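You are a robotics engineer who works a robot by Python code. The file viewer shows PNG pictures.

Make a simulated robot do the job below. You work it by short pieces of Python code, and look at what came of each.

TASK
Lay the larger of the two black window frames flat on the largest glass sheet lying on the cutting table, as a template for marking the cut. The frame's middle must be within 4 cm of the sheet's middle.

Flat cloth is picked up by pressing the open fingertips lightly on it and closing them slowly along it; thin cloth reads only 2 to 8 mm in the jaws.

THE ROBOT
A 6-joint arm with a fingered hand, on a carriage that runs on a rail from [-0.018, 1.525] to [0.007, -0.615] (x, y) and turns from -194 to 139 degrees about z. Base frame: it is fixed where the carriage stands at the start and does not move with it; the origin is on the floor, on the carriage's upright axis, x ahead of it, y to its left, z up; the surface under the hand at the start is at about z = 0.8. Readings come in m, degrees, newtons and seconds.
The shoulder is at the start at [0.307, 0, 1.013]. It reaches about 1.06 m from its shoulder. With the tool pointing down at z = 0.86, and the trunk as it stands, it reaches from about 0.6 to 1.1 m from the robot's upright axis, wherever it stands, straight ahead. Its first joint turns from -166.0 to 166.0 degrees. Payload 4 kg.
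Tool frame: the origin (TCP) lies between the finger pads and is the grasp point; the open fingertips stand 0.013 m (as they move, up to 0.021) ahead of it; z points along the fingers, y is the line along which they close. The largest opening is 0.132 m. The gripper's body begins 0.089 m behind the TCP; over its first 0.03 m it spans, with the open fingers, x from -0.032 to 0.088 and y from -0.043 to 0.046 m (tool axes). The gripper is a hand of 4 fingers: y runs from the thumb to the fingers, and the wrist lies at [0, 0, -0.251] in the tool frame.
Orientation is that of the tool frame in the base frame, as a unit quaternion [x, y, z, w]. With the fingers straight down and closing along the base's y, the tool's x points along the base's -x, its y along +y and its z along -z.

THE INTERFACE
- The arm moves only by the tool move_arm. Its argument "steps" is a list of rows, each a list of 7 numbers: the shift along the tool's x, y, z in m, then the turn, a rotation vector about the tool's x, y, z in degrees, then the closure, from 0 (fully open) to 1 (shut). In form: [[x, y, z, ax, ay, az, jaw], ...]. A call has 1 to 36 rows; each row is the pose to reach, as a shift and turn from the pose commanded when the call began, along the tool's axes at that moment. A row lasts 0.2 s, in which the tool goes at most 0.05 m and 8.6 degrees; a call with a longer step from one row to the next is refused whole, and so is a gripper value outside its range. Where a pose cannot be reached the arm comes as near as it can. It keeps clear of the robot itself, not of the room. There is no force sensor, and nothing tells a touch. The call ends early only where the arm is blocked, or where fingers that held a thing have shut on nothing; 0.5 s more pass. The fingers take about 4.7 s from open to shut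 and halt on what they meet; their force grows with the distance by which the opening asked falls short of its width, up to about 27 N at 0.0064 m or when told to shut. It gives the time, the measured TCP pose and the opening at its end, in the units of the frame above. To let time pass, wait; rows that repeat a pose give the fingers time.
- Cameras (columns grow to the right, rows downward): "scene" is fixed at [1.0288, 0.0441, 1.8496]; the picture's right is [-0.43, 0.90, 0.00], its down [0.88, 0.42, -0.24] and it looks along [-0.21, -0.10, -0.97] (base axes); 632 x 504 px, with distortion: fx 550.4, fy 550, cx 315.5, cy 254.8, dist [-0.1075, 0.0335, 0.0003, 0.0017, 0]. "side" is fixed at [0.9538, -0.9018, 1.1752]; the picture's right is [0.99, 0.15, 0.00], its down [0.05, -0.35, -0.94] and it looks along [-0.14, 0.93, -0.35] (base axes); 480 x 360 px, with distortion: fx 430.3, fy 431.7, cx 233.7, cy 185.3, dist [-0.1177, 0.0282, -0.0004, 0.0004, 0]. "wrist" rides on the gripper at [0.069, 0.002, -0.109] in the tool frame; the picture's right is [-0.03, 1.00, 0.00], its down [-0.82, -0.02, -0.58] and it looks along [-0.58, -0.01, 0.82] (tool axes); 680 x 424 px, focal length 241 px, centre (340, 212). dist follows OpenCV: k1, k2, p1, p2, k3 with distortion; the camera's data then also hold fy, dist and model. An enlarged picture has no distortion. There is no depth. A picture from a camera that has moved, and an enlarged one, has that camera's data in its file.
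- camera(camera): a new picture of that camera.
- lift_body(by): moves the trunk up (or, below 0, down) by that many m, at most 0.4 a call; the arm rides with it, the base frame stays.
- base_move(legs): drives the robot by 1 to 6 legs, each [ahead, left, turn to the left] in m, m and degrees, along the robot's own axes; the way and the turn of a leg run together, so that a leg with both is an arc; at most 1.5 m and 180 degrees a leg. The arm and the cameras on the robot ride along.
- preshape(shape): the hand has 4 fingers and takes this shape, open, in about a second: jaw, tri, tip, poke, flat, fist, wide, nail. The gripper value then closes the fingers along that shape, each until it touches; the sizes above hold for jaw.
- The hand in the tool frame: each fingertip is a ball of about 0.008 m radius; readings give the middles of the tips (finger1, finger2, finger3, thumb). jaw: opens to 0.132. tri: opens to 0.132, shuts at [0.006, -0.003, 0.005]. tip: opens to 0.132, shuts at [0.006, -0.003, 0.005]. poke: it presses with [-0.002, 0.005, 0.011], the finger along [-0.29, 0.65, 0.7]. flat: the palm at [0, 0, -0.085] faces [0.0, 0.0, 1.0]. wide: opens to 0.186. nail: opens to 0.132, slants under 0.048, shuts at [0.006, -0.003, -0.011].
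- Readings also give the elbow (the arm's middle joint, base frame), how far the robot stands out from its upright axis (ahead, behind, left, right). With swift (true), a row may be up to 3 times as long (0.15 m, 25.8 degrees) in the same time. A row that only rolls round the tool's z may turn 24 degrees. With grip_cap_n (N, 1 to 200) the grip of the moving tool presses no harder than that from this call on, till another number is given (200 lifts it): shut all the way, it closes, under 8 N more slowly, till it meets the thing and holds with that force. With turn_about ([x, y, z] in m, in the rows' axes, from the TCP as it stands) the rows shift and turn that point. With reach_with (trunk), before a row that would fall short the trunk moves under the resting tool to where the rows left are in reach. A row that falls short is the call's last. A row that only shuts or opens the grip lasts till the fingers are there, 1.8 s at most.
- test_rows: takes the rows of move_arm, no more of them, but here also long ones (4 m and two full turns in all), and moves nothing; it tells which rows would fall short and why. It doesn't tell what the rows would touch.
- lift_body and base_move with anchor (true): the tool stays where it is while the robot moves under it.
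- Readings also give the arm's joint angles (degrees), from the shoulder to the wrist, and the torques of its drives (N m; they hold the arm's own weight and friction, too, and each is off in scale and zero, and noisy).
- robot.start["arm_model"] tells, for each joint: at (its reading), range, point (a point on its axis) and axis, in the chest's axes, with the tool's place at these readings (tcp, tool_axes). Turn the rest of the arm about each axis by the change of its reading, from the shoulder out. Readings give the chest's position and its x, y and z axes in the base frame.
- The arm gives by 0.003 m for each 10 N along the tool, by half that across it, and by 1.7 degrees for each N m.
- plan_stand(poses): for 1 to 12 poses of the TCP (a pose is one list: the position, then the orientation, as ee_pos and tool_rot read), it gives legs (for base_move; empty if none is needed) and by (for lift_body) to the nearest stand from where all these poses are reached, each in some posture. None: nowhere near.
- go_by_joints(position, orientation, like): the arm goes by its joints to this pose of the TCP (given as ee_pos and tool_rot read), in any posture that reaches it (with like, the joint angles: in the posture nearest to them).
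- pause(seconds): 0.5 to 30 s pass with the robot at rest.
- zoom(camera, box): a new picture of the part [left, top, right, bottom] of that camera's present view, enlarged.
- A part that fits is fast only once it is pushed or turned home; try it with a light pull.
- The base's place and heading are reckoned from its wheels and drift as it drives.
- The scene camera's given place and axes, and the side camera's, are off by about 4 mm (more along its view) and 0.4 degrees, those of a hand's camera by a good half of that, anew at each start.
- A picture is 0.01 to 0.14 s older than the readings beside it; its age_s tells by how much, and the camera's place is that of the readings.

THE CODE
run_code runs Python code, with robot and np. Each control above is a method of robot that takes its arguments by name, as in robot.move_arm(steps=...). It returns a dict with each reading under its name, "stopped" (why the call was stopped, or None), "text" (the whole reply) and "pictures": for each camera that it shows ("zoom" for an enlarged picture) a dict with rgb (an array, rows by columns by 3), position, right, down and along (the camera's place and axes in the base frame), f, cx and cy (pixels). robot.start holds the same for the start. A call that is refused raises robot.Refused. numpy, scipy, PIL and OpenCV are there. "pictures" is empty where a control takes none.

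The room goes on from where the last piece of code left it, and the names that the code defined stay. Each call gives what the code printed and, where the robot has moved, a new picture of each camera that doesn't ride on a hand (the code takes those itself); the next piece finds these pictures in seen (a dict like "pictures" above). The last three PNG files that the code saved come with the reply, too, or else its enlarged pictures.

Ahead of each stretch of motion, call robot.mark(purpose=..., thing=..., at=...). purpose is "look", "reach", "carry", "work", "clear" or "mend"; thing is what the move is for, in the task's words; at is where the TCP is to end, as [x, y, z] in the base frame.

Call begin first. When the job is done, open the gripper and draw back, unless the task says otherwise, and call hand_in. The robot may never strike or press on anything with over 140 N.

Request:
begin()

```text
The code runs in /workdir/runs/start0.
t: 0.0
ee_pos: [0.7073, -0.2493, 1.0445]
tool_rot: [0.0, 1.0, 0.0, 0.0]
opening: 0.1321
shape: jaw
fingertips: [[0.0181, 0.0739, 0.005], [-0.0183, 0.0738, 0.0054], [-0.0181, -0.0736, 0.0059], [0.0176, -0.074, 0.0049]]
joint angles: [32.0, 10.3, 0.0, 105.5, 0.0, 64.2, -122.0]
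joint torques: [0.39, -20.36, 0.48, -13.3, 0.02, -0.24, 0.15]
elbow: [0.4064, -0.0628, 1.4235]
trunk travel left (down, up): [-0.328, 0.301]
robot x, y, heading: [-0.0028, -0.0009, -0.0]
stands out: [0.765, 0.3, 1.756, 0.847]
chest position: [0.3061, 0.0008, 1.0125]
chest axes: [[1.0, 0.0, 0.0], [0.0, 1.0, 0.0], [0.0, 0.0, 1.0]]
at 0 s; pictures: scene, side
```

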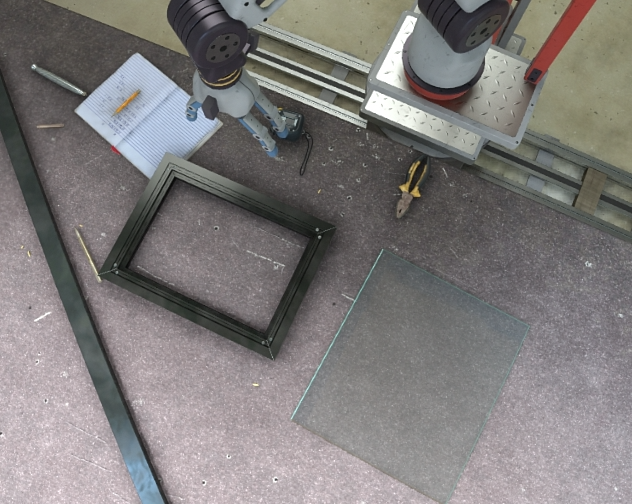

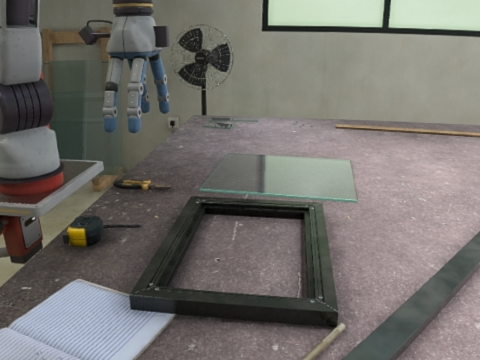

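```python
from PIL import Image
import cv2
print(robot.start.keys())
print(robot.start['arm_model'])
def sv(p,name): Image.fromarray(p['rgb']).save(name)
z1=robot.zoom(camera='scene',box=[80,130,360,380])['pictures']['zoom']; sv(z1,'a.png')
z2=robot.zoom(camera='side',box=[110,170,360,350])['pictures']['zoom']; sv(z2,'b.png')
z3=robot.zoom(camera='side',box=[150,80,390,210])['pictures']['zoom']; sv(z3,'c.png')
print({k:v for k,v in z1.items() if k!='rgb'}, z1['rgb'].shape)
```

```text
dict_keys(['stopped', 'text', 't', 'ee_pos', 'tool_rot', 'opening', 'shape', 'fingertips', 'joint angles', 'joint torques', 'elbow', 'trunk travel left (down, up)', 'robot x, y, heading', 'stands out', 'chest position', 'chest axes', 'pictures', 'arm_model'])
{'at': [31.99, 10.25, 0.0, 105.51, 0.0, 64.24, -121.99], 'range': [[-164.0, 164.0], [-84.0, 118.0], [0.0, 0.0], [2.0, 147.0], [-164.0, 164.0], [-115.0, 115.0], [-172.0, 172.0]], 'point': [[0.0, 0.0, -0.1625], [0.0, 0.0, 0.0], [0.0192, -0.012, 0.1252], [0.0974, -0.0609, 0.4101], [0.2041, -0.1275, 0.3939], [0.3994, -0.2495, 0.2828], [0.3994, -0.2495, 0.2128]], 'axis': [[0.0, 0.0, -1.0], [0.5298, 0.8481, 0.0], [0.0, 0.0, 0.0], [0.5298, 0.8481, 0.0], [0.7638, -0.4772, -0.4345], [0.5298, 0.8481, -0.0001], [0.0, -0.0001, -1.0]], 'slides': [False, False, False, False, False, False, False], 'tcp': [0.3994, -0.2495, 0.0314], 'tool_axes': [[-1.0, 0.0, 0.0], [0.0, 1.0, -0.0001], [0.0, -0.0001, -1.0]]}
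{'position': array([1.0288, 0.0441, 1.8496]), 'right': array([-0.4279,  0.9038,  0.    ]), 'down': array([ 0.8781,  0.4157, -0.2367]), 'along': array([-0.2139, -0.1013, -0.9716]), 'f': 1080.5, 'cx': 509.6, 'cy': 251.7, 'age_s': 0.111} (504, 632, 3)
at 0 s; pictures: a.png, b.png, c.png
```

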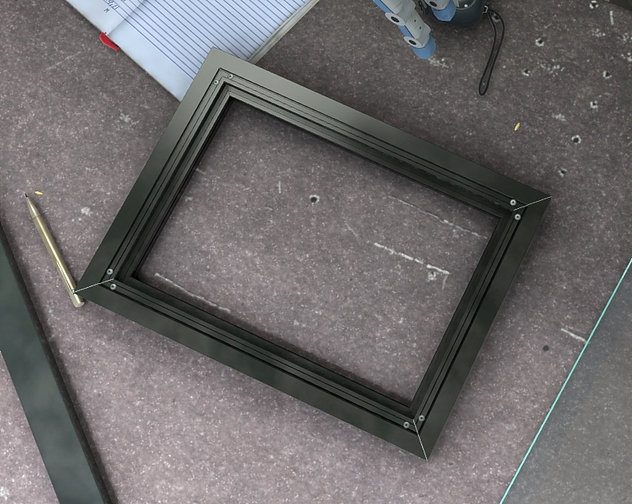

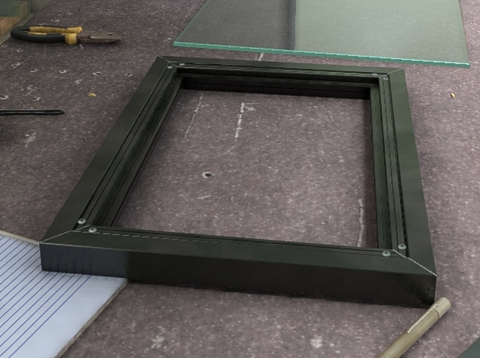

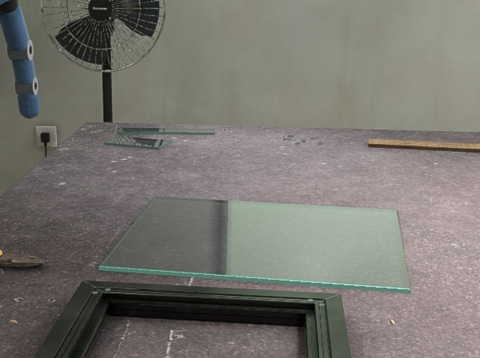

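```python
w=robot.camera(camera='wrist')['pictures']['wrist']; 
Image.fromarray(w['rgb']).resize((1360,848),Image.LANCZOS).save('a.png')
print({k:v for k,v in w.items() if k!='rgb'})
z2=robot.zoom(camera='side',box=[180,95,300,145])['pictures']['zoom']; sv(z2,'b.png')
z3=robot.zoom(camera='side',box=[0,0,240,200])['pictures']['zoom']; sv(z3,'c.png')
```

```text
{'position': array([ 0.6364, -0.2475,  1.1552]), 'right': array([2.480e-02, 9.997e-01, 2.000e-04]), 'down': array([ 0.8165, -0.0204,  0.5771]), 'along': array([ 0.5769, -0.0141, -0.8167]), 'f': 240.7, 'cx': 340.0, 'cy': 212.0, 'age_s': 0.09}
at 0 s; pictures: a.png, b.png, c.png
```

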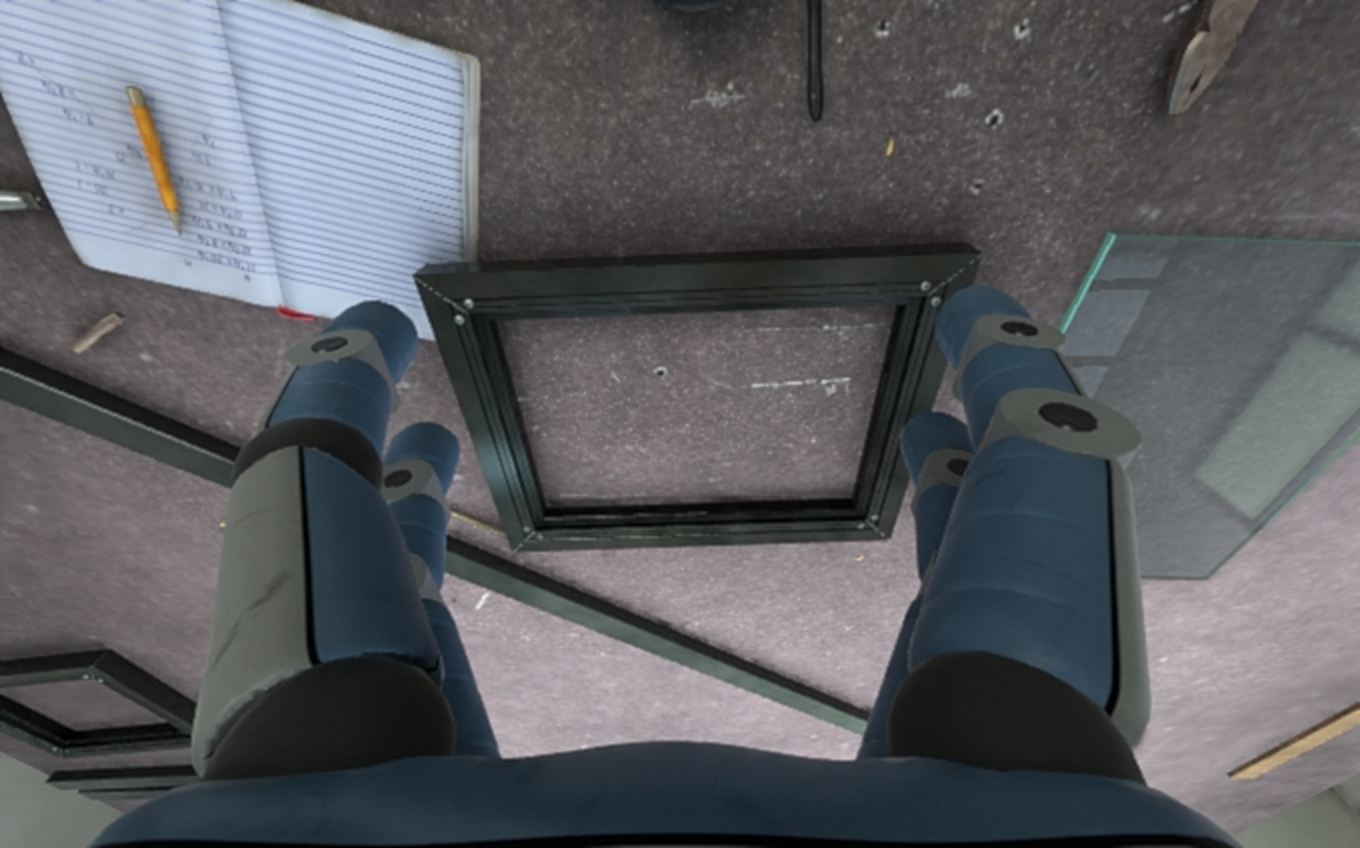

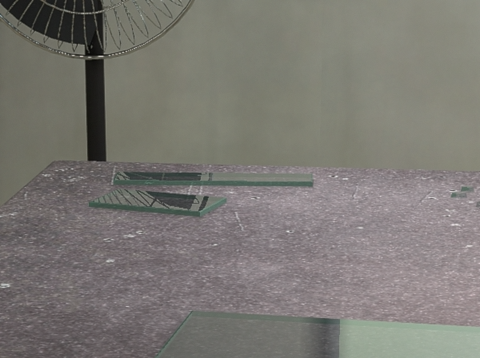

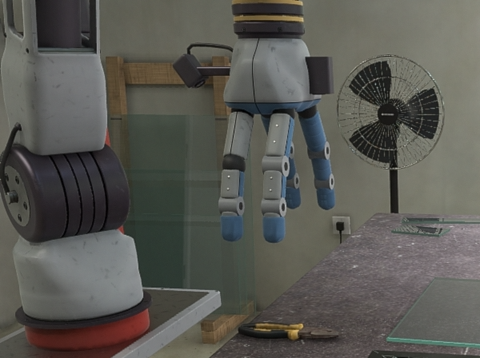

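```python
zw=robot.zoom(camera='wrist',box=[0,300,140,424])['pictures']['zoom']; sv(zw,'a.png')
print({k:v for k,v in zw.items() if k!='rgb'})
def ray(p,u,v):
    if 'dist' in p:
        K=np.array([[p['f'],0,p['cx']],[0,p['fy'],p['cy']],[0,0,1]])
        x,y=cv2.undistortPoints(np.array([[[u,v]]],float),K,np.array(p['dist']))[0,0]
    else:
        x=(u-p['cx'])/p['f'];y=(v-p['cy'])/p['f']
    d=np.array(p['along'])+x*np.array(p['right'])+y*np.array(p['down'])
    return np.array(p['position']),d/np.linalg.norm(d)
def hit(p,u,v,z):
    o,d=ray(p,u,v); return o+d*(z-o[2])/d[2]
def tri(obs):
    A=np.zeros((3,3));b=np.zeros(3);rs=[]
    for p,u,v in obs:
        o,d=ray(p,u,v);M=np.eye(3)-np.outer(d,d);A+=M;b+=M@o;rs.append((o,M))
    X=np.linalg.solve(A,b);return X,[round(np.linalg.norm(M@(X-o)),4) for o,M in rs]
def proj(p,X):
    d=np.array(X)-np.array(p['position']);z=d@p['along'];x=d@p['right']/z;y=d@p['down']/z
    if 'dist' in p:
        k1,k2,p1,p2,k3=p['dist'];r=x*x+y*y;s=1+k1*r+k2*r*r+k3*r**3
        x,y=x*s+2*p1*x*y+p2*(r+2*x*x),y*s+p1*(r+2*y*y)+2*p2*x*y
        return np.array([p['f']*x+p['cx'],p['fy']*y+p['cy']])
    return np.array([p['f']*x+p['cx'],p['f']*y+p['cy']])
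np.set_printoptions(precision=4,suppress=True)
zs=robot.zoom(camera='side',box=[110,170,360,350])['pictures']['zoom']
# frame top corners
for a,b,c in [((212,47),(40,242),(415/2,274/2)),((551,197),(159,56),(980/2,252/2)),((427,459),(404,69),(891/2,537/2)),((74,292),(437,275),(513/2,551/2))]:
    print(tri([(z1,*a),(zs,*b)]),tri([(z1,*a),(zs,*b),(w,*c)]))
S=robot.start['pictures']['scene'];D=robot.start['pictures']['side']
for a,b in [((383,249),(199,190)),((531,326),(228,154)),((292,419),(357,200))]:
    print('glass',tri([(S,*a),(D,*b)]))
zg=robot.zoom(camera='scene',box=[270,230,560,504])['pictures']['zoom']; sv(zg,'b.png')
```

```text
{'position': array([ 0.6364, -0.2475,  1.1552]), 'right': array([2.480e-02, 9.997e-01, 2.000e-04]), 'down': array([ 0.8165, -0.0204,  0.5771]), 'along': array([ 0.5769, -0.0141, -0.8167]), 'f': 822.9, 'cx': 1162.6, 'cy': -300.9, 'age_s': 0.09}
(array([ 0.7377, -0.4298,  0.8269]), [np.float64(0.0015), np.float64(0.0015)]) (array([ 0.7379, -0.4303,  0.8274]), [np.float64(0.0017), np.float64(0.0014), np.float64(0.0007)])
(array([ 0.7334, -0.05  ,  0.8224]), [np.float64(0.0012), np.float64(0.0012)]) (array([ 0.7336, -0.0491,  0.8231]), [np.float64(0.0014), np.float64(0.0016), np.float64(0.0015)])
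(array([ 1.0154, -0.0474,  0.8228]), [np.float64(0.0005), np.float64(0.0005)]) (array([ 1.0153, -0.0458,  0.8234]), [np.float64(0.0017), np.float64(0.0012), np.float64(0.0022)])
(array([ 1.0204, -0.4255,  0.827 ]), [np.float64(0.0006), np.float64(0.0006)]) (array([ 1.0205, -0.4263,  0.8282]), [np.float64(0.0015), np.float64(0.0006), np.float64(0.0013)])
glass (array([0.7273, 0.0495, 0.7982]), [np.float64(0.0023), np.float64(0.0023)])
glass (array([0.7451, 0.3728, 0.7961]), [np.float64(0.0015), np.float64(0.0015)])
glass (array([1.0981, 0.029 , 0.8035]), [np.float64(0.0002), np.float64(0.0002)])
at 0 s; pictures: a.png, b.png
```

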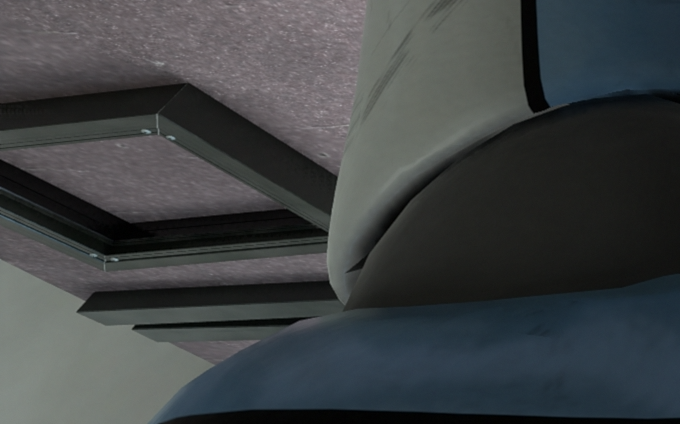

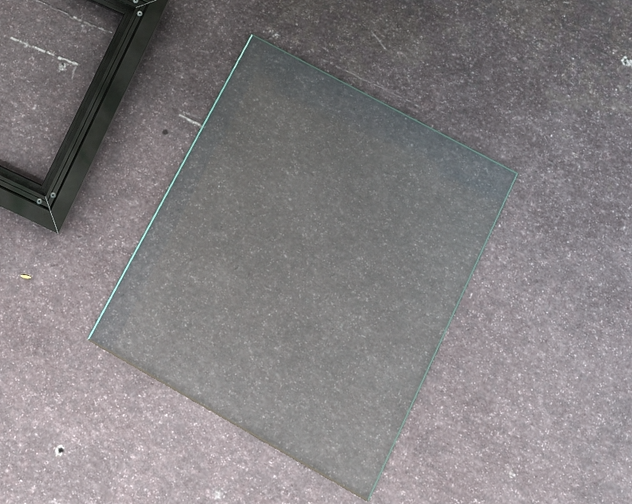

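```python
for z in (0.82,0.825):
    P=[hit(zw,*q,z) for q in [(157,115),(105,270),(158,138),(105,255),(0,131),(327,233),(0,215),(327,252)]]
    print(np.array(P)); print('diag outer',np.linalg.norm(P[0]-P[1]),'inner',np.linalg.norm(P[2]-P[3]))
    e1=(P[4]-P[0]);e1/=np.linalg.norm(e1);e2=P[5]-P[0];e2/=np.linalg.norm(e2)
    print(e1,e2,e1@e2,(P[1]-P[0])@e1,(P[1]-P[0])@e2)
zs2=robot.zoom(camera='side',box=[185,125,375,225])['pictures']['zoom']; sv(zs2,'a.png')
for z in (0.797,0.8,0.803):
    G=np.array([hit(zg,*q,z) for q in [(251.5,34.5),(517.5,173.5),(369,499),(88.5,339)]]);print(G,G.mean(0),np.linalg.norm(G-np.roll(G,1,0),axis=1))
for q in [(113,180),(313,181),(90,202),(198,211),(226,197),(110,190)]: print(hit(z2,*q,0.8))
za=robot.zoom(camera='wrist',box=[280,105,420,185])['pictures']['zoom']; sv(za,'b.png')
zb=robot.zoom(camera='side',box=[120,260,220,335])['pictures']['zoom']; sv(zb,'c.png')
```

```text
[[ 1.2485 -1.0427  0.82  ]
 [ 1.5307 -1.3041  0.82  ]
 [ 1.283  -1.0674  0.82  ]
 [ 1.497  -1.2777  0.82  ]
 [ 1.2691 -1.1846  0.82  ]
 [ 1.4557 -1.0372  0.82  ]
 [ 1.4124 -1.3074  0.82  ]
 [ 1.4958 -1.0621  0.82  ]]
diag outer 0.3846543168412411 inner 0.3000775734716865
[ 0.1435 -0.9896  0.    ] [0.9997 0.0263 0.    ] 0.11745134580234598 0.2991819735823325 0.27522846627906156
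[[ 1.2394 -1.0308  0.825 ]
 [ 1.5174 -1.2883  0.825 ]
 [ 1.2733 -1.0552  0.825 ]
 [ 1.4842 -1.2624  0.825 ]
 [ 1.2597 -1.1706  0.825 ]
 [ 1.4434 -1.0254  0.825 ]
 [ 1.4008 -1.2916  0.825 ]
 [ 1.483  -1.05    0.825 ]]
diag outer 0.3789166331174757 inner 0.2956014760153667
[ 0.1435 -0.9896  0.    ] [0.9997 0.0263 0.    ] 0.11745134580234672 0.2947192353129065 0.271123029729553
[[0.7296 0.0492 0.797 ]
 [0.7486 0.37   0.797 ]
 [1.1176 0.3473 0.797 ]
 [1.0997 0.0274 0.797 ]] [0.9239 0.1985 0.797 ] [0.3708 0.3214 0.3698 0.3204]
[[0.7305 0.0492 0.8   ]
 [0.7494 0.3691 0.8   ]
 [1.1174 0.3464 0.8   ]
 [1.0995 0.0274 0.8   ]] [0.9242 0.198  0.8   ] [0.3697 0.3205 0.3687 0.3195]
[[0.7313 0.0492 0.803 ]
 [0.7502 0.3682 0.803 ]
 [1.1171 0.3456 0.803 ]
 [1.0993 0.0275 0.803 ]] [0.9245 0.1976 0.803 ] [0.3686 0.3195 0.3677 0.3186]
[0.5818 0.8466 0.8   ]
[0.7909 0.873  0.8   ]
[0.5807 0.7398 0.8   ]
[0.6934 0.7165 0.8   ]
[0.7114 0.7827 0.8   ]
[0.5888 0.7977 0.8   ]
at 0 s; pictures: a.png, b.png, c.png
```

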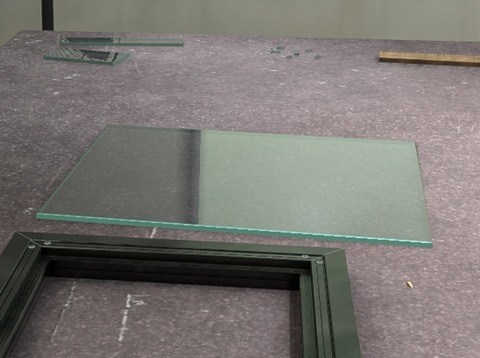

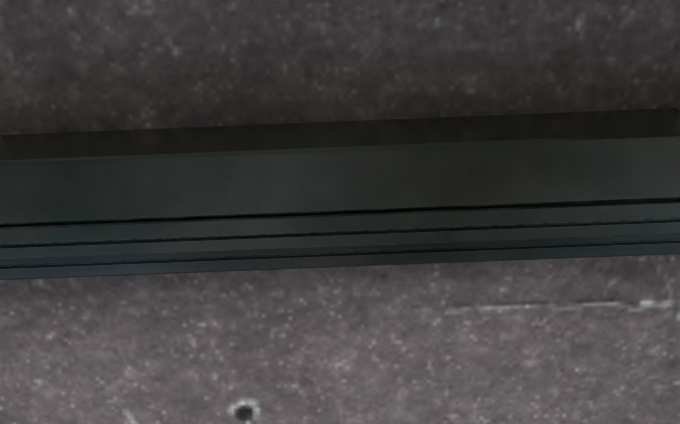

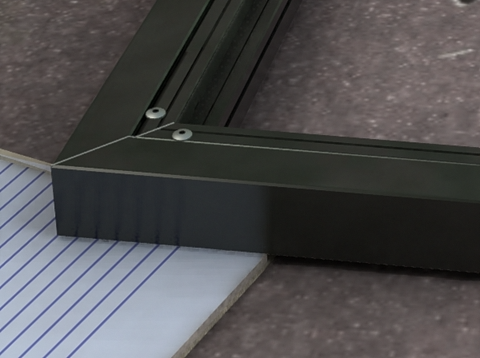

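```python
za=robot.zoom(camera='scene',box=[250,190,355,274])['pictures']['zoom']
zb=robot.zoom(camera='side',box=[175,185,255,245])['pictures']['zoom']
zc=robot.zoom(camera='wrist',box=[360,215,473,285])['pictures']['zoom']
def br(p,n,g=0.55,s=2):
    im=(255*(p['rgb']/255.)**g).astype(np.uint8);Image.fromarray(im).resize((im.shape[1]*s,im.shape[0]*s),Image.LANCZOS).save(n)
br(za,'a.png');br(zb,'b.png');br(zc,'c.png')
```

```text
at 0 s; pictures: a.png, b.png, c.png
```

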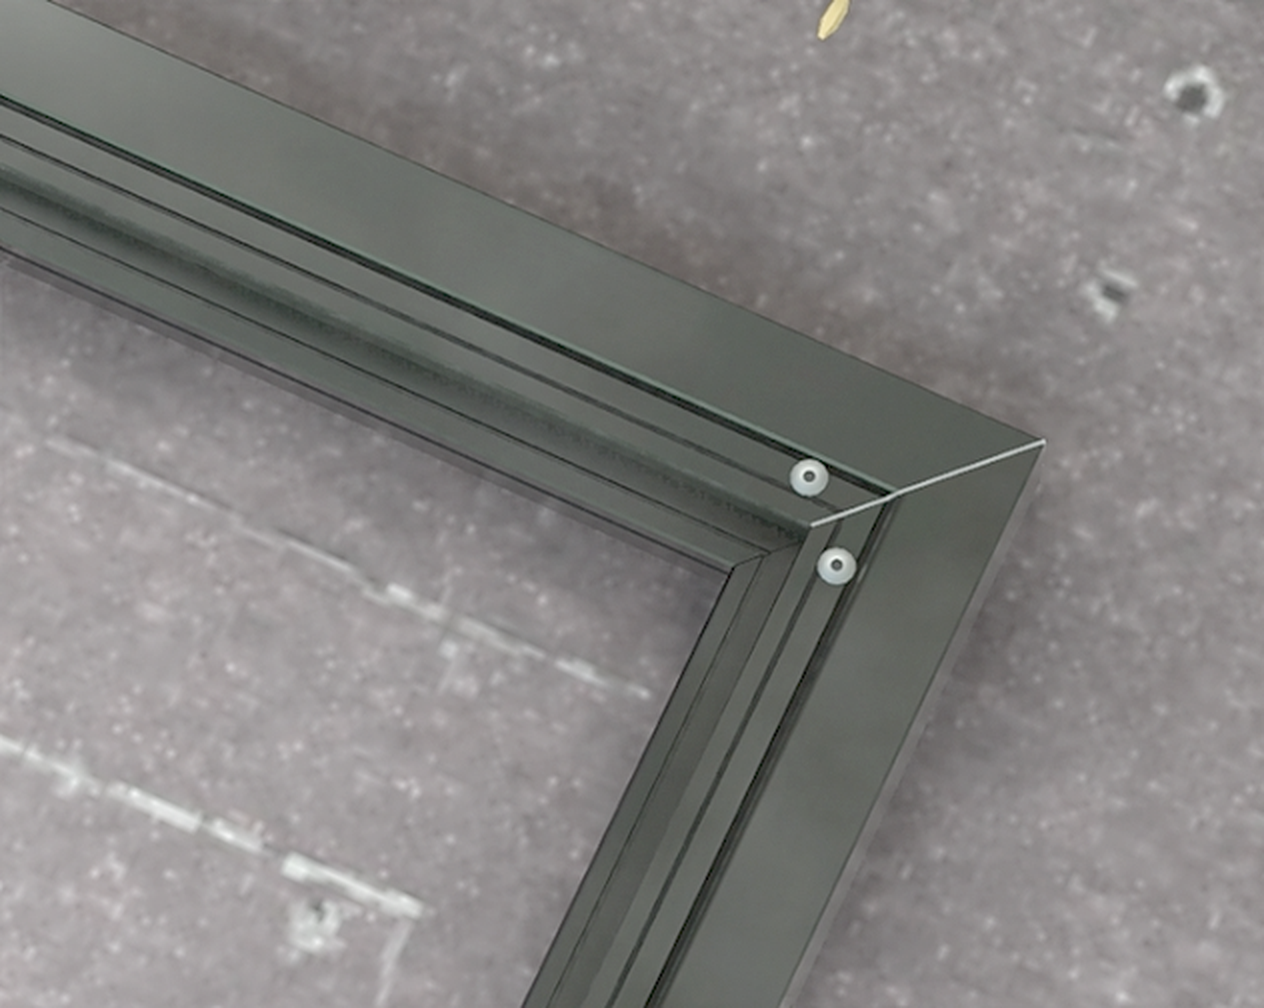

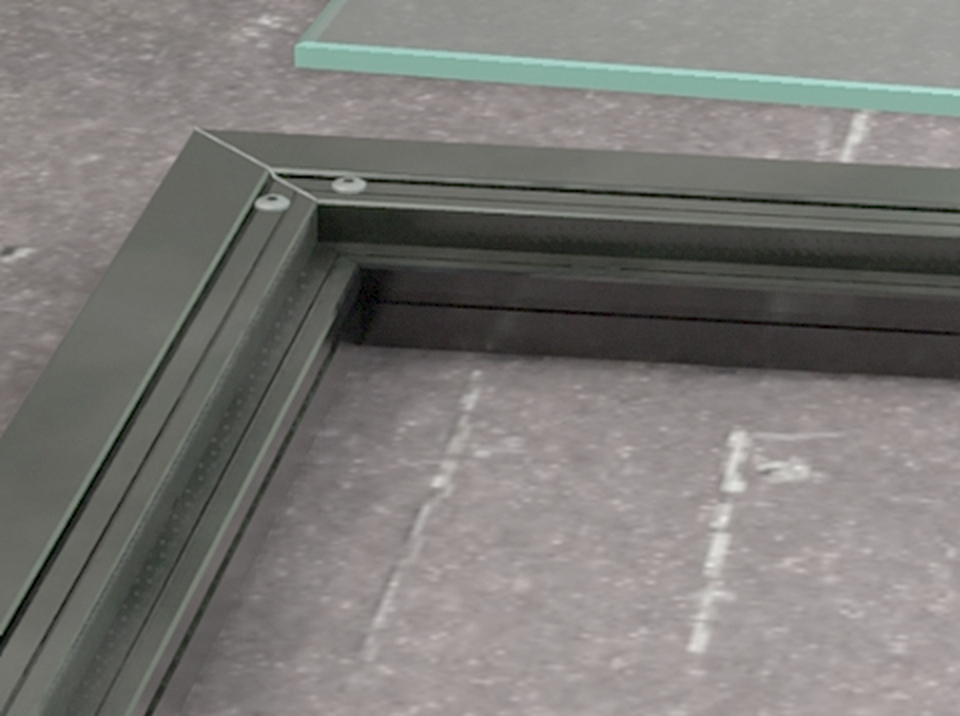

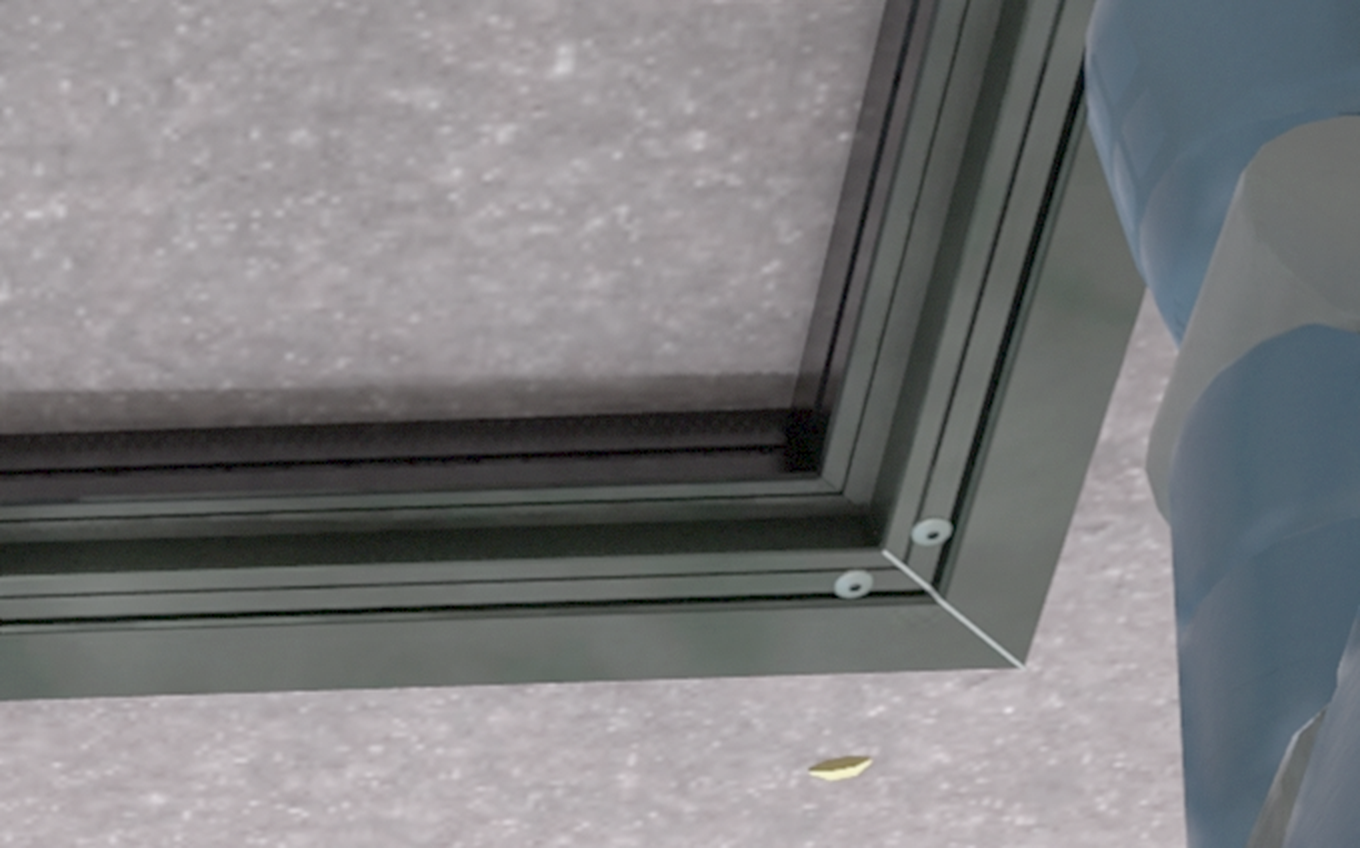

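```python
h=lambda q:(q[0]/2-0.25,q[1]/2-0.25)
for n,a,b in [('outer',(1045,440),(194,128)),('band',(893,495),(272,173)),('innertop',(811,525),(317,202)),('ledge',(731,570),(358,266)),('screw',(809,476),(272,201)),('screw2',(837,565),(349,183)),('spot',(318,915),(770,465)),('scr',(420,910),(738,432))]:
    print(n,tri([(za,*h(a)),(zb,*h(b))]))
print('hole',tri([(z1,314,199),(zs,207,175),(w,330,185.5)]))
o,d=ray(zb,*h((358,345))); print('bottom',o+d*(-0.092-o[1])/d[1])
o,d=ray(zb,*h((358,266))); print('ledge',o+d*(-0.092-o[1])/d[1])
for q in [(297,43),(297,66)]:
    o,d=ray(zb,*h(q)); print('glass',o+d*(0.049-o[1])/d[1])
print(tri([(zg,251.5,34.5),(zb,*h((297,43))),(w,556.5,117.5)]))
from scipy.spatial.transform import Rotation as R, Slerp
R0=R.from_quat([0,1,0,0])
for yaw in (90,-90):
    q=(R.from_euler('z',yaw,degrees=True)*R0).as_quat()
    print(yaw,robot.plan_stand(poses=[[0.757,-0.24,0.81,*q],[0.757,-0.24,0.92,*q],[0.80,0.2,0.92,*q],[0.80,0.2,0.81,*q]]))
print('strap end',hit(z1,484,95,0.8),hit(w,407,60,0.8),'tape',hit(w,350,5,0.8))
```

```text
outer (array([ 0.7322, -0.0497,  0.8231]), [np.float64(0.0016), np.float64(0.0016)])
band (array([ 0.7511, -0.0681,  0.8228]), [np.float64(0.0016), np.float64(0.0016)])
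innertop (array([ 0.7613, -0.078 ,  0.822 ]), [np.float64(0.0014), np.float64(0.0014)])
ledge (array([ 0.7712, -0.0876,  0.8142]), [np.float64(0.002), np.float64(0.002)])
screw (array([ 0.7542, -0.0817,  0.8232]), [np.float64(0.0016), np.float64(0.0016)])
screw2 (array([ 0.7658, -0.0712,  0.8231]), [np.float64(0.0015), np.float64(0.0015)])
spot (array([ 0.8495, -0.1252,  0.799 ]), [np.float64(0.0017), np.float64(0.0017)])
scr (array([ 0.8417, -0.1107,  0.7979]), [np.float64(0.0014), np.float64(0.0014)])
hole (array([ 0.8319, -0.2688,  0.7989]), [np.float64(0.001), np.float64(0.0017), np.float64(0.0011)])
bottom [ 0.7699 -0.092   0.8013]
ledge [ 0.7703 -0.092   0.8165]
glass [0.7268 0.049  0.8026]
glass [0.7267 0.049  0.7976]
(array([0.7293, 0.05  , 0.8038]), [np.float64(0.0023), np.float64(0.003), np.float64(0.0026)])
90 {'stopped': None, 'text': 'legs: []\nby: 0.0', 'legs': [], 'by': 0.0, 'pictures': {}}
-90 {'stopped': None, 'text': 'legs: []\nby: 0.0', 'legs': [], 'by': 0.0, 'pictures': {}}
strap end [ 0.658  -0.1608  0.8   ] [ 0.6569 -0.1642  0.8   ] tape [ 0.6028 -0.2353  0.8   ]
at 0 s; pictures: scene, side
```

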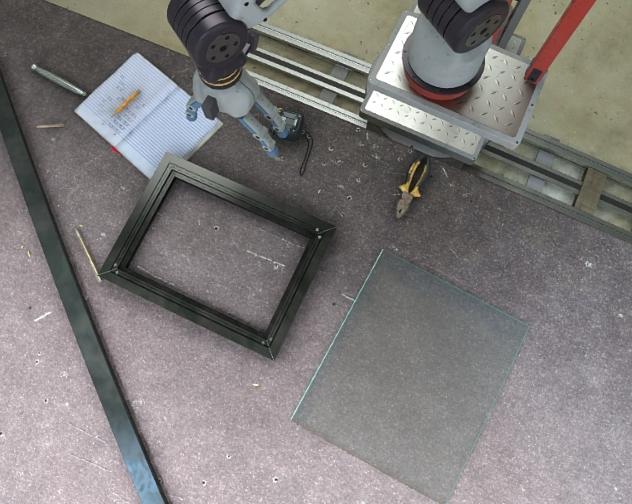

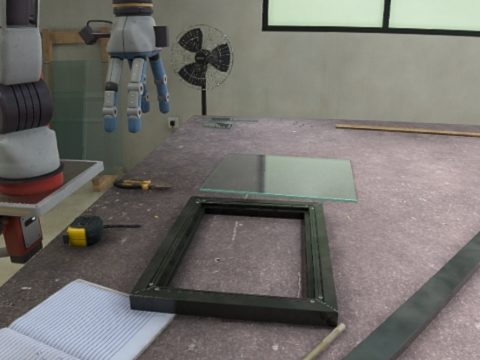

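```python
cmdp=np.array([0.7068,-0.2493,1.0445]);cmdR=R0
def yawR(a): return R.from_euler('z',a,degrees=True)*R0
def mkrows(path):
    return [[*cmdR.inv().apply(np.array(p)-cmdp),*(cmdR.inv()*r).as_rotvec(degrees=True),float(j)] for p,r,j in path]
def go(path,**k):
    global cmdp,cmdR
    res=robot.move_arm(steps=[[float(x) for x in r] for r in mkrows(path)],**k)
    cmdp=np.array(path[-1][0],float);cmdR=path[-1][1]
    print(res['text']);return res
ss=lambda t:(lambda u:u*u*(3-2*u))(np.clip(t,0,1))
gp=np.array([0.7547,-0.2393,0.822]);gyaw=-89.3
tgt=np.array([gp[0],gp[1],0.875]);N=17
path=[(cmdp+(tgt-cmdp)*ss(i/N),yawR(gyaw*ss(i/N)),0.46*min(1,i/13)) for i in range(1,N+1)]
print(robot.test_rows(steps=mkrows(path))['text'])
robot.mark(purpose='reach',thing='the larger black window frame',at=gp.tolist())
r=go(path)
w2=robot.camera(camera='wrist')['pictures']['wrist'];br(w2,'a.png',0.7)
zb=robot.zoom(camera='side',box=[100,160,260,280])['pictures']['zoom'];br(zb,'b.png',0.7)
```

```text
every row is in reach
fingertips at the last pose, as now bent (base frame): [[0.828, -0.221, 0.87], [0.828, -0.257, 0.87], [0.68, -0.258, 0.87], [0.68, -0.222, 0.87]]
t: 3.9
ee_pos: [0.7529, -0.2389, 0.8741]
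tool_rot: [0.703, 0.711, 0.002, -0.001]
opening: 0.0698
shape: jaw
fingertips: [[0.0178, 0.0434, 0.005], [-0.018, 0.0424, 0.0043], [-0.0175, -0.0427, 0.0047], [0.0176, -0.0424, 0.0052]]
joint angles: [28.3, 26.2, 0.0, 111.2, 0.3, 42.7, -29.1]
joint torques: [-0.17, -26.5, 0.04, -10.58, -0.01, -0.07, 0.15]
elbow: [0.5052, -0.1036, 1.3778]
joints allow a turn about the tool's z of: [200.0, -140.0]
trunk travel left (down, up): [-0.328, 0.301]
robot x, y, heading: [-0.0028, -0.0009, -0.0]
stands out: [0.825, 0.3, 1.756, 0.847]
chest position: [0.3061, 0.0008, 1.0125]
chest axes: [[1.0, 0.0, 0.0], [0.0, 1.0, 0.0], [0.0, 0.0, 1.0]]
at 4 s; pictures: scene, side, a.png, b.png
```

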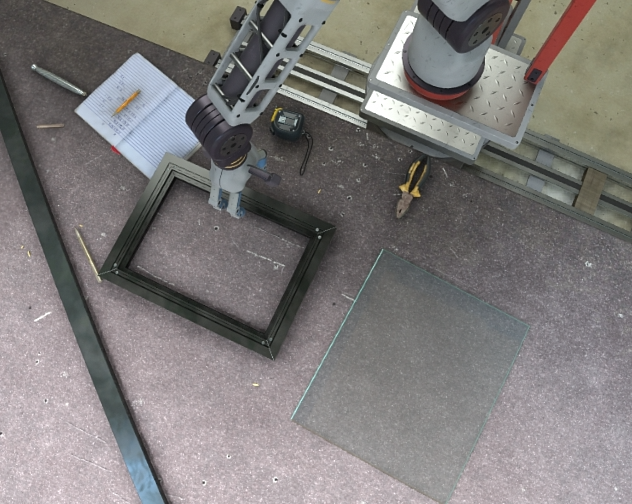

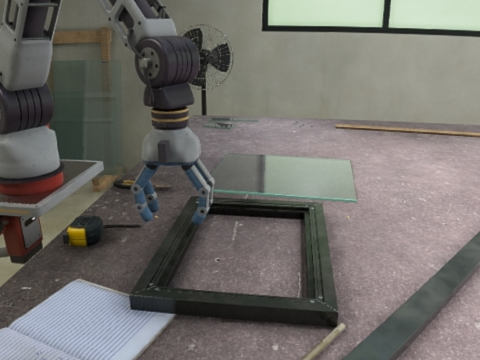

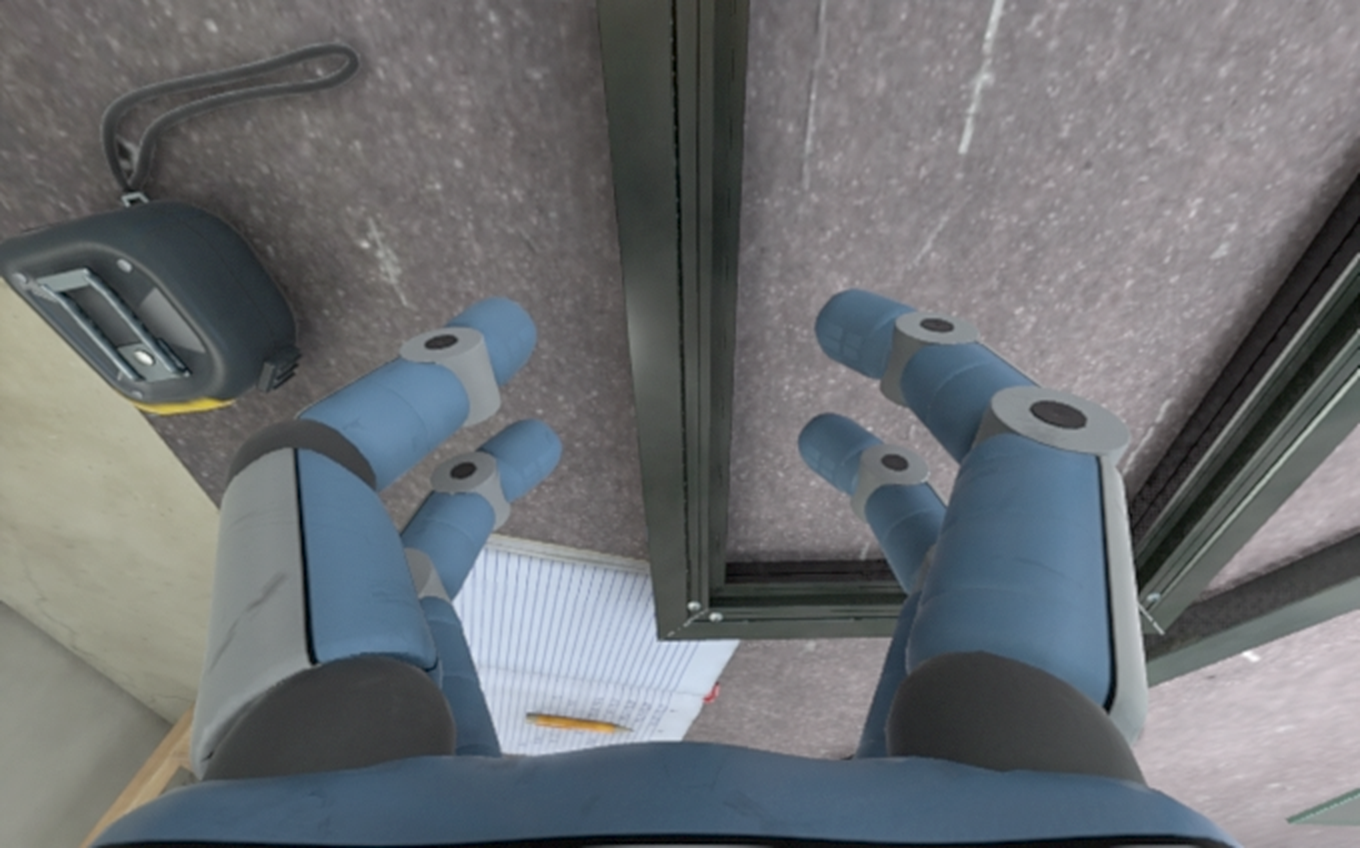

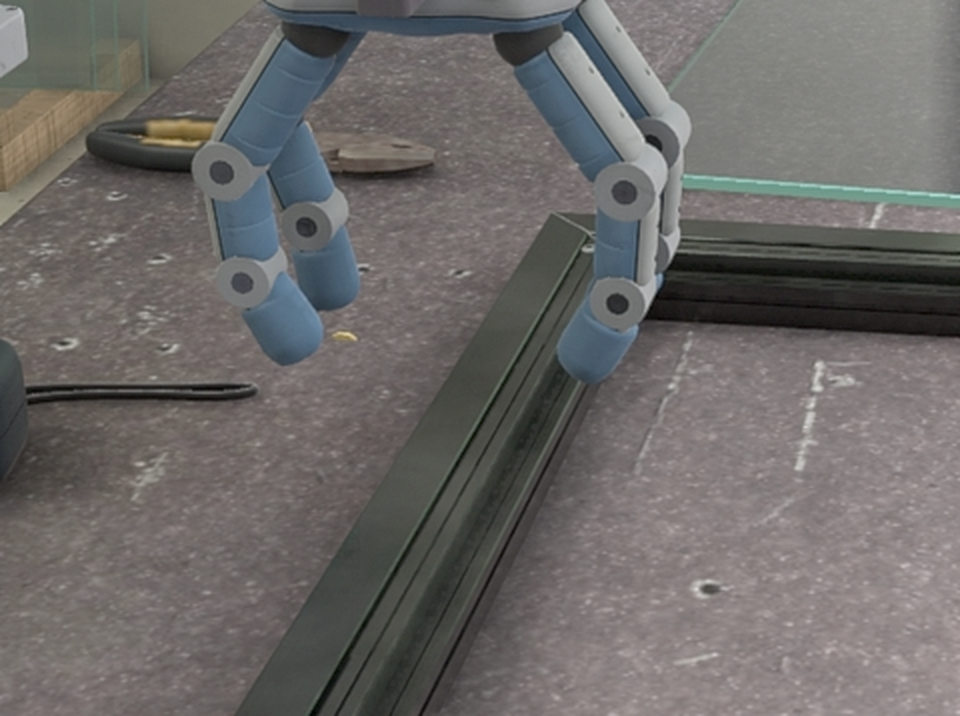

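```python
zz=robot.zoom(camera='wrist',box=[560,340,680,424])['pictures']['zoom'];br(zz,'a.png',0.8)
for q in [(1288,820),(1360,783),(1360,818)]:
    X=hit(w2,*h(q),0.803);print(X,proj(w,X),proj(S,X),proj(D,X))
print('corner',tri([(w,415/2,274/2),(w2,*h((659,639)))]))
print('screw',tri([(w,*h((468,303))),(w2,*h((694,606)))]))
print('scr',tri([(w,*h((751,386))),(w2,*h((963,151)))]))
for q,z in [((600,0),0.825),((626,300),0.826),((648,560),0.828),((750,0),0.817),((737,300),0.818)]: print(hit(w2,*h(q),z))
print('tip',tri([(zb,*h((292,338))),(w2,*h((533,447)))]), np.array(r['ee_pos'])+R.from_quat(r['tool_rot']).apply(r['fingertips'][2]))
```

```text
[ 1.4021 -0.8315  0.803 ] [155.6752 353.5805] [-156.8727  360.1451] [12704.2363  9765.665 ]
[ 1.3989 -0.7289  0.803 ] [188.4114 352.6651] [-117.5003  382.0344] [1390.9212  961.1966]
[ 1.4753 -0.8265  0.803 ] [167.7182 364.3406] [-175.2842  394.593 ] [27526.9137 18357.6782]
corner (array([ 0.7378, -0.4309,  0.8275]), [np.float64(0.0001), np.float64(0.0001)])
screw (array([ 0.7585, -0.4007,  0.8271]), [np.float64(0.0006), np.float64(0.0006)])
scr (array([ 0.8551, -0.1904,  0.7881]), [np.float64(0.0004), np.float64(0.0004)])
[ 0.7348 -0.1519  0.825 ]
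[ 0.735  -0.2289  0.826 ]
[ 0.7353 -0.3608  0.828 ]
[ 0.7731 -0.1516  0.817 ]
[ 0.7737 -0.2325  0.818 ]
tip (array([ 0.7072, -0.2605,  0.8662]), [np.float64(0.0002), np.float64(0.0002)]) [ 0.7104 -0.2569  0.8693]
at 4 s; pictures: a.png
```

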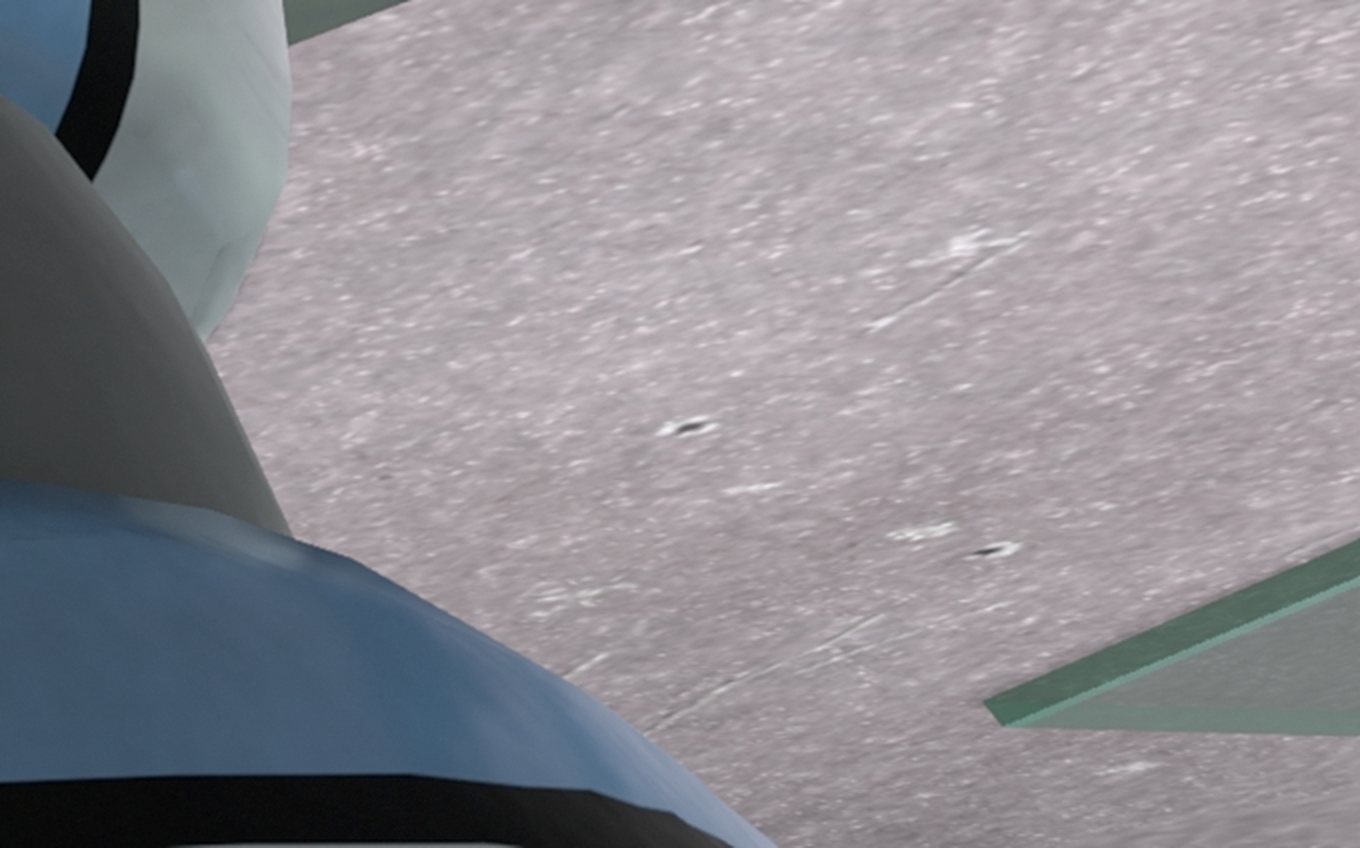

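```python
gp=np.array([0.7558,-0.2395,0.8170])
robot.mark(purpose='reach',thing='the larger black window frame',at=gp.tolist())
p0=cmdp.copy();N=6
path=[(p0+(gp-p0)*ss(i/N),yawR(gyaw),0.46+0.10*i/N) for i in range(1,N+1)]+[(gp,yawR(gyaw),1.0)]
r=go(path)
w3=robot.camera(camera='wrist')['pictures']['wrist'];br(w3,'a.png',0.7)
zb=robot.zoom(camera='side',box=[110,190,250,295])['pictures']['zoom'];br(zb,'b.png',0.7)
```

```text
t: 6.9
ee_pos: [0.7554, -0.2381, 0.8149]
tool_rot: [0.702, 0.712, 0.002, -0.002]
opening: 0.035
shape: jaw
fingertips: [[0.0182, 0.0238, 0.0042], [-0.0178, 0.0237, 0.004], [-0.0184, -0.0237, 0.0032], [0.0181, -0.0238, 0.0037]]
joint angles: [28.1, 32.2, 0.0, 112.7, 0.4, 35.3, -29.2]
joint torques: [0.08, -29.22, 0.14, -10.84, 0.19, -0.26, 0.12]
elbow: [0.5351, -0.1251, 1.3521]
joints allow a turn about the tool's z of: [200.0, -140.0]
trunk travel left (down, up): [-0.328, 0.301]
robot x, y, heading: [-0.0028, -0.0009, -0.0]
stands out: [0.818, 0.3, 1.756, 0.847]
chest position: [0.3061, 0.0008, 1.0125]
chest axes: [[1.0, 0.0, 0.0], [0.0, 1.0, 0.0], [0.0, 0.0, 1.0]]
at 7 s; pictures: scene, side, a.png, b.png
```

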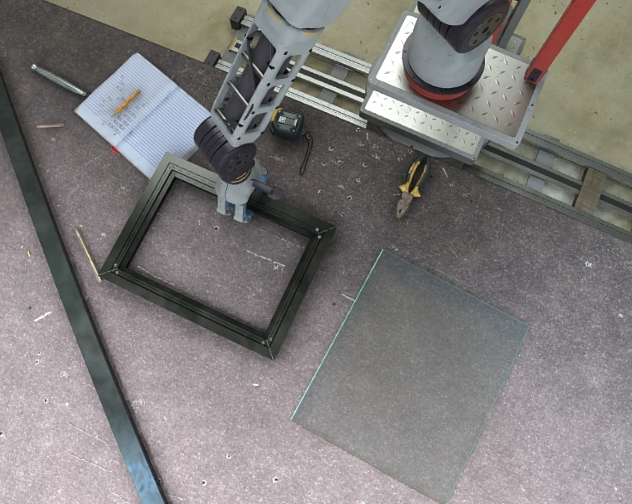

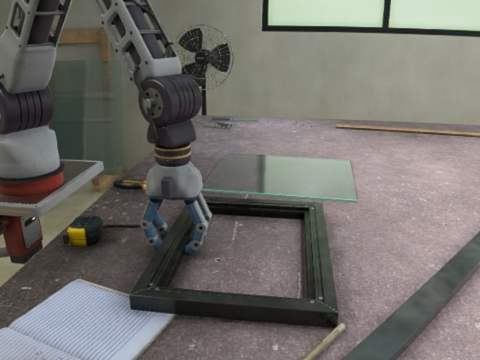

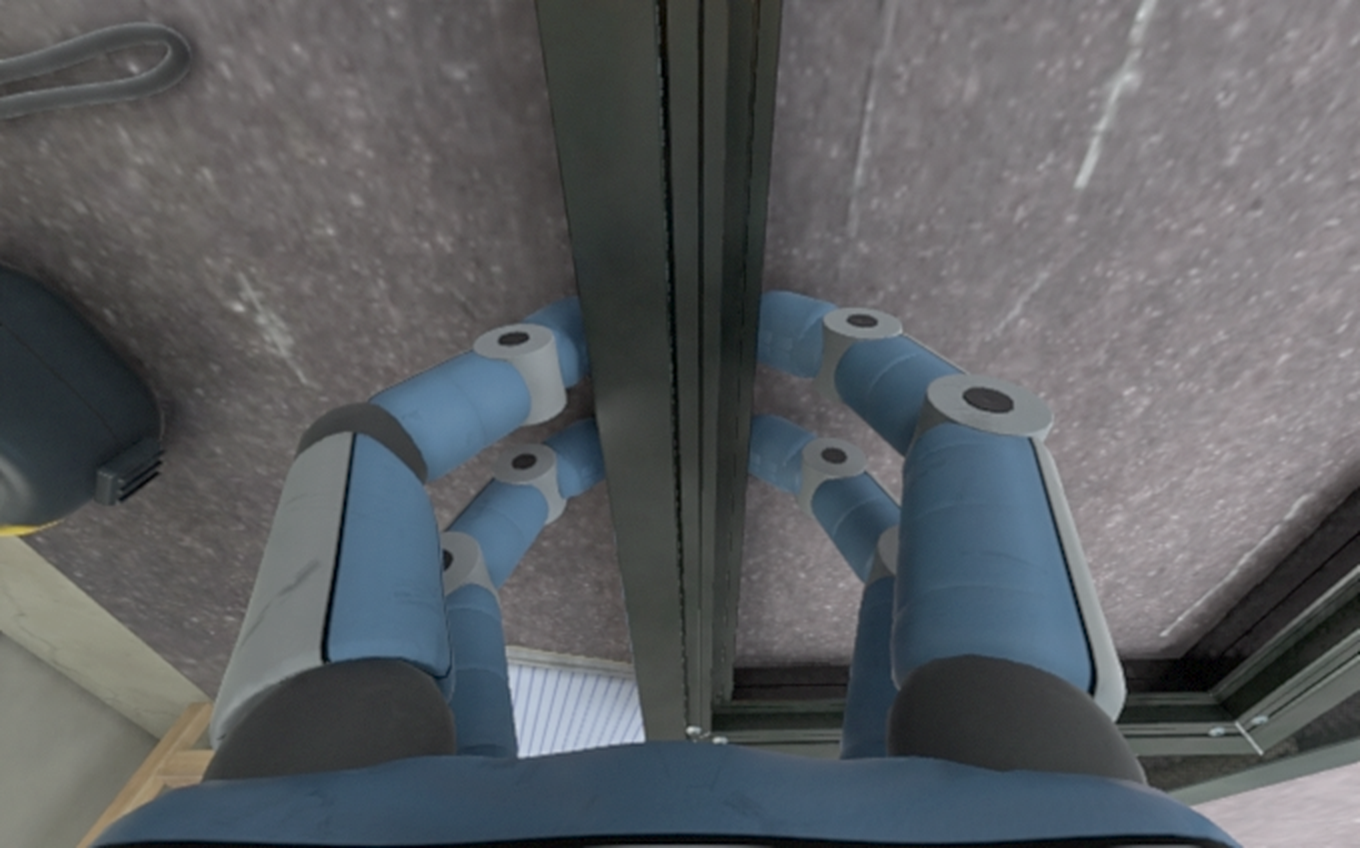

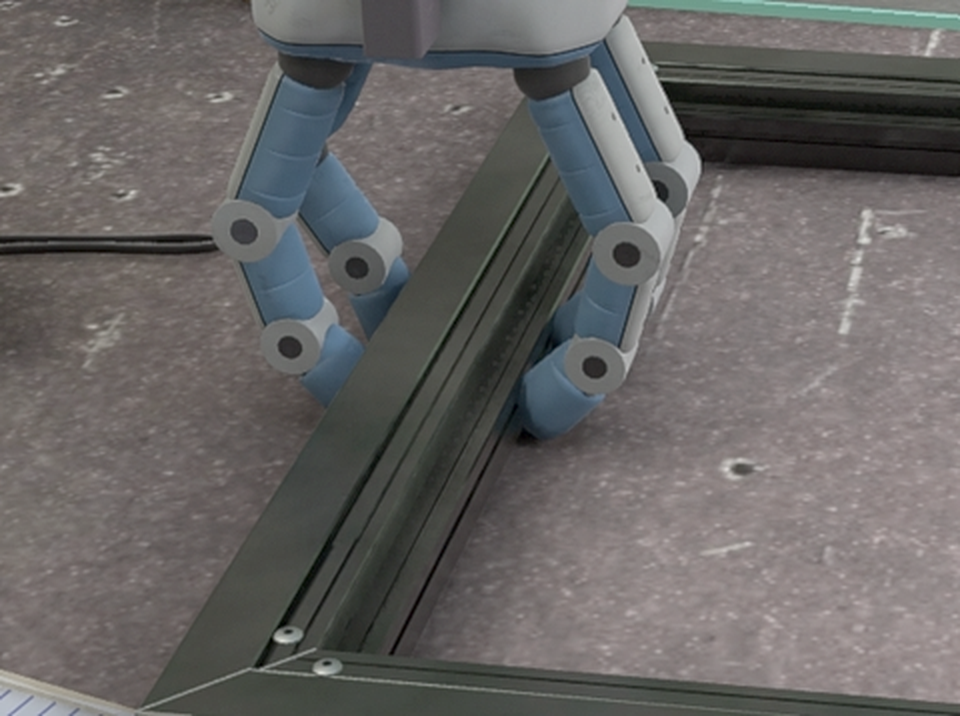

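```python
up=gp+[0,0,0.07]
robot.mark(purpose='carry',thing='the larger black window frame',at=[0.917,0.076,0.82])
p0=cmdp.copy();N=8
r=go([(p0+(up-p0)*ss(i/N),yawR(gyaw),1.0) for i in range(1,N+1)])
w4=robot.camera(camera='wrist')['pictures']['wrist'];br(w4,'a.png',0.7)
zb=robot.zoom(camera='side',box=[100,140,370,342])['pictures']['zoom'];br(zb,'b.png',0.7)
za=robot.zoom(camera='scene',box=[60,130,360,380])['pictures']['zoom'];br(za,'c.png',0.7)
```

```text
t: 9.0
ee_pos: [0.7539, -0.2394, 0.8872]
tool_rot: [0.703, 0.711, -0.001, 0.0]
opening: 0.035
shape: jaw
fingertips: [[0.0182, 0.0262, 0.0058], [-0.0187, 0.0266, 0.0064], [-0.0182, -0.0218, 0.0024], [0.0177, -0.0222, 0.0029]]
joint angles: [28.2, 25.2, 0.0, 110.5, -0.2, 44.4, -28.7]
joint torques: [0.6, -30.53, 0.23, -14.45, 0.3, -1.0, 0.12]
elbow: [0.4958, -0.1025, 1.3777]
joints allow a turn about the tool's z of: [200.0, -140.0]
trunk travel left (down, up): [-0.328, 0.301]
robot x, y, heading: [-0.0028, -0.0009, -0.0]
stands out: [0.817, 0.3, 1.756, 0.847]
chest position: [0.3062, 0.0007, 1.0125]
chest axes: [[1.0, 0.0, -0.0002], [0.0, 1.0, 0.0], [0.0002, 0.0, 1.0]]
at 9 s; pictures: scene, side, a.png, b.png, c.png
```

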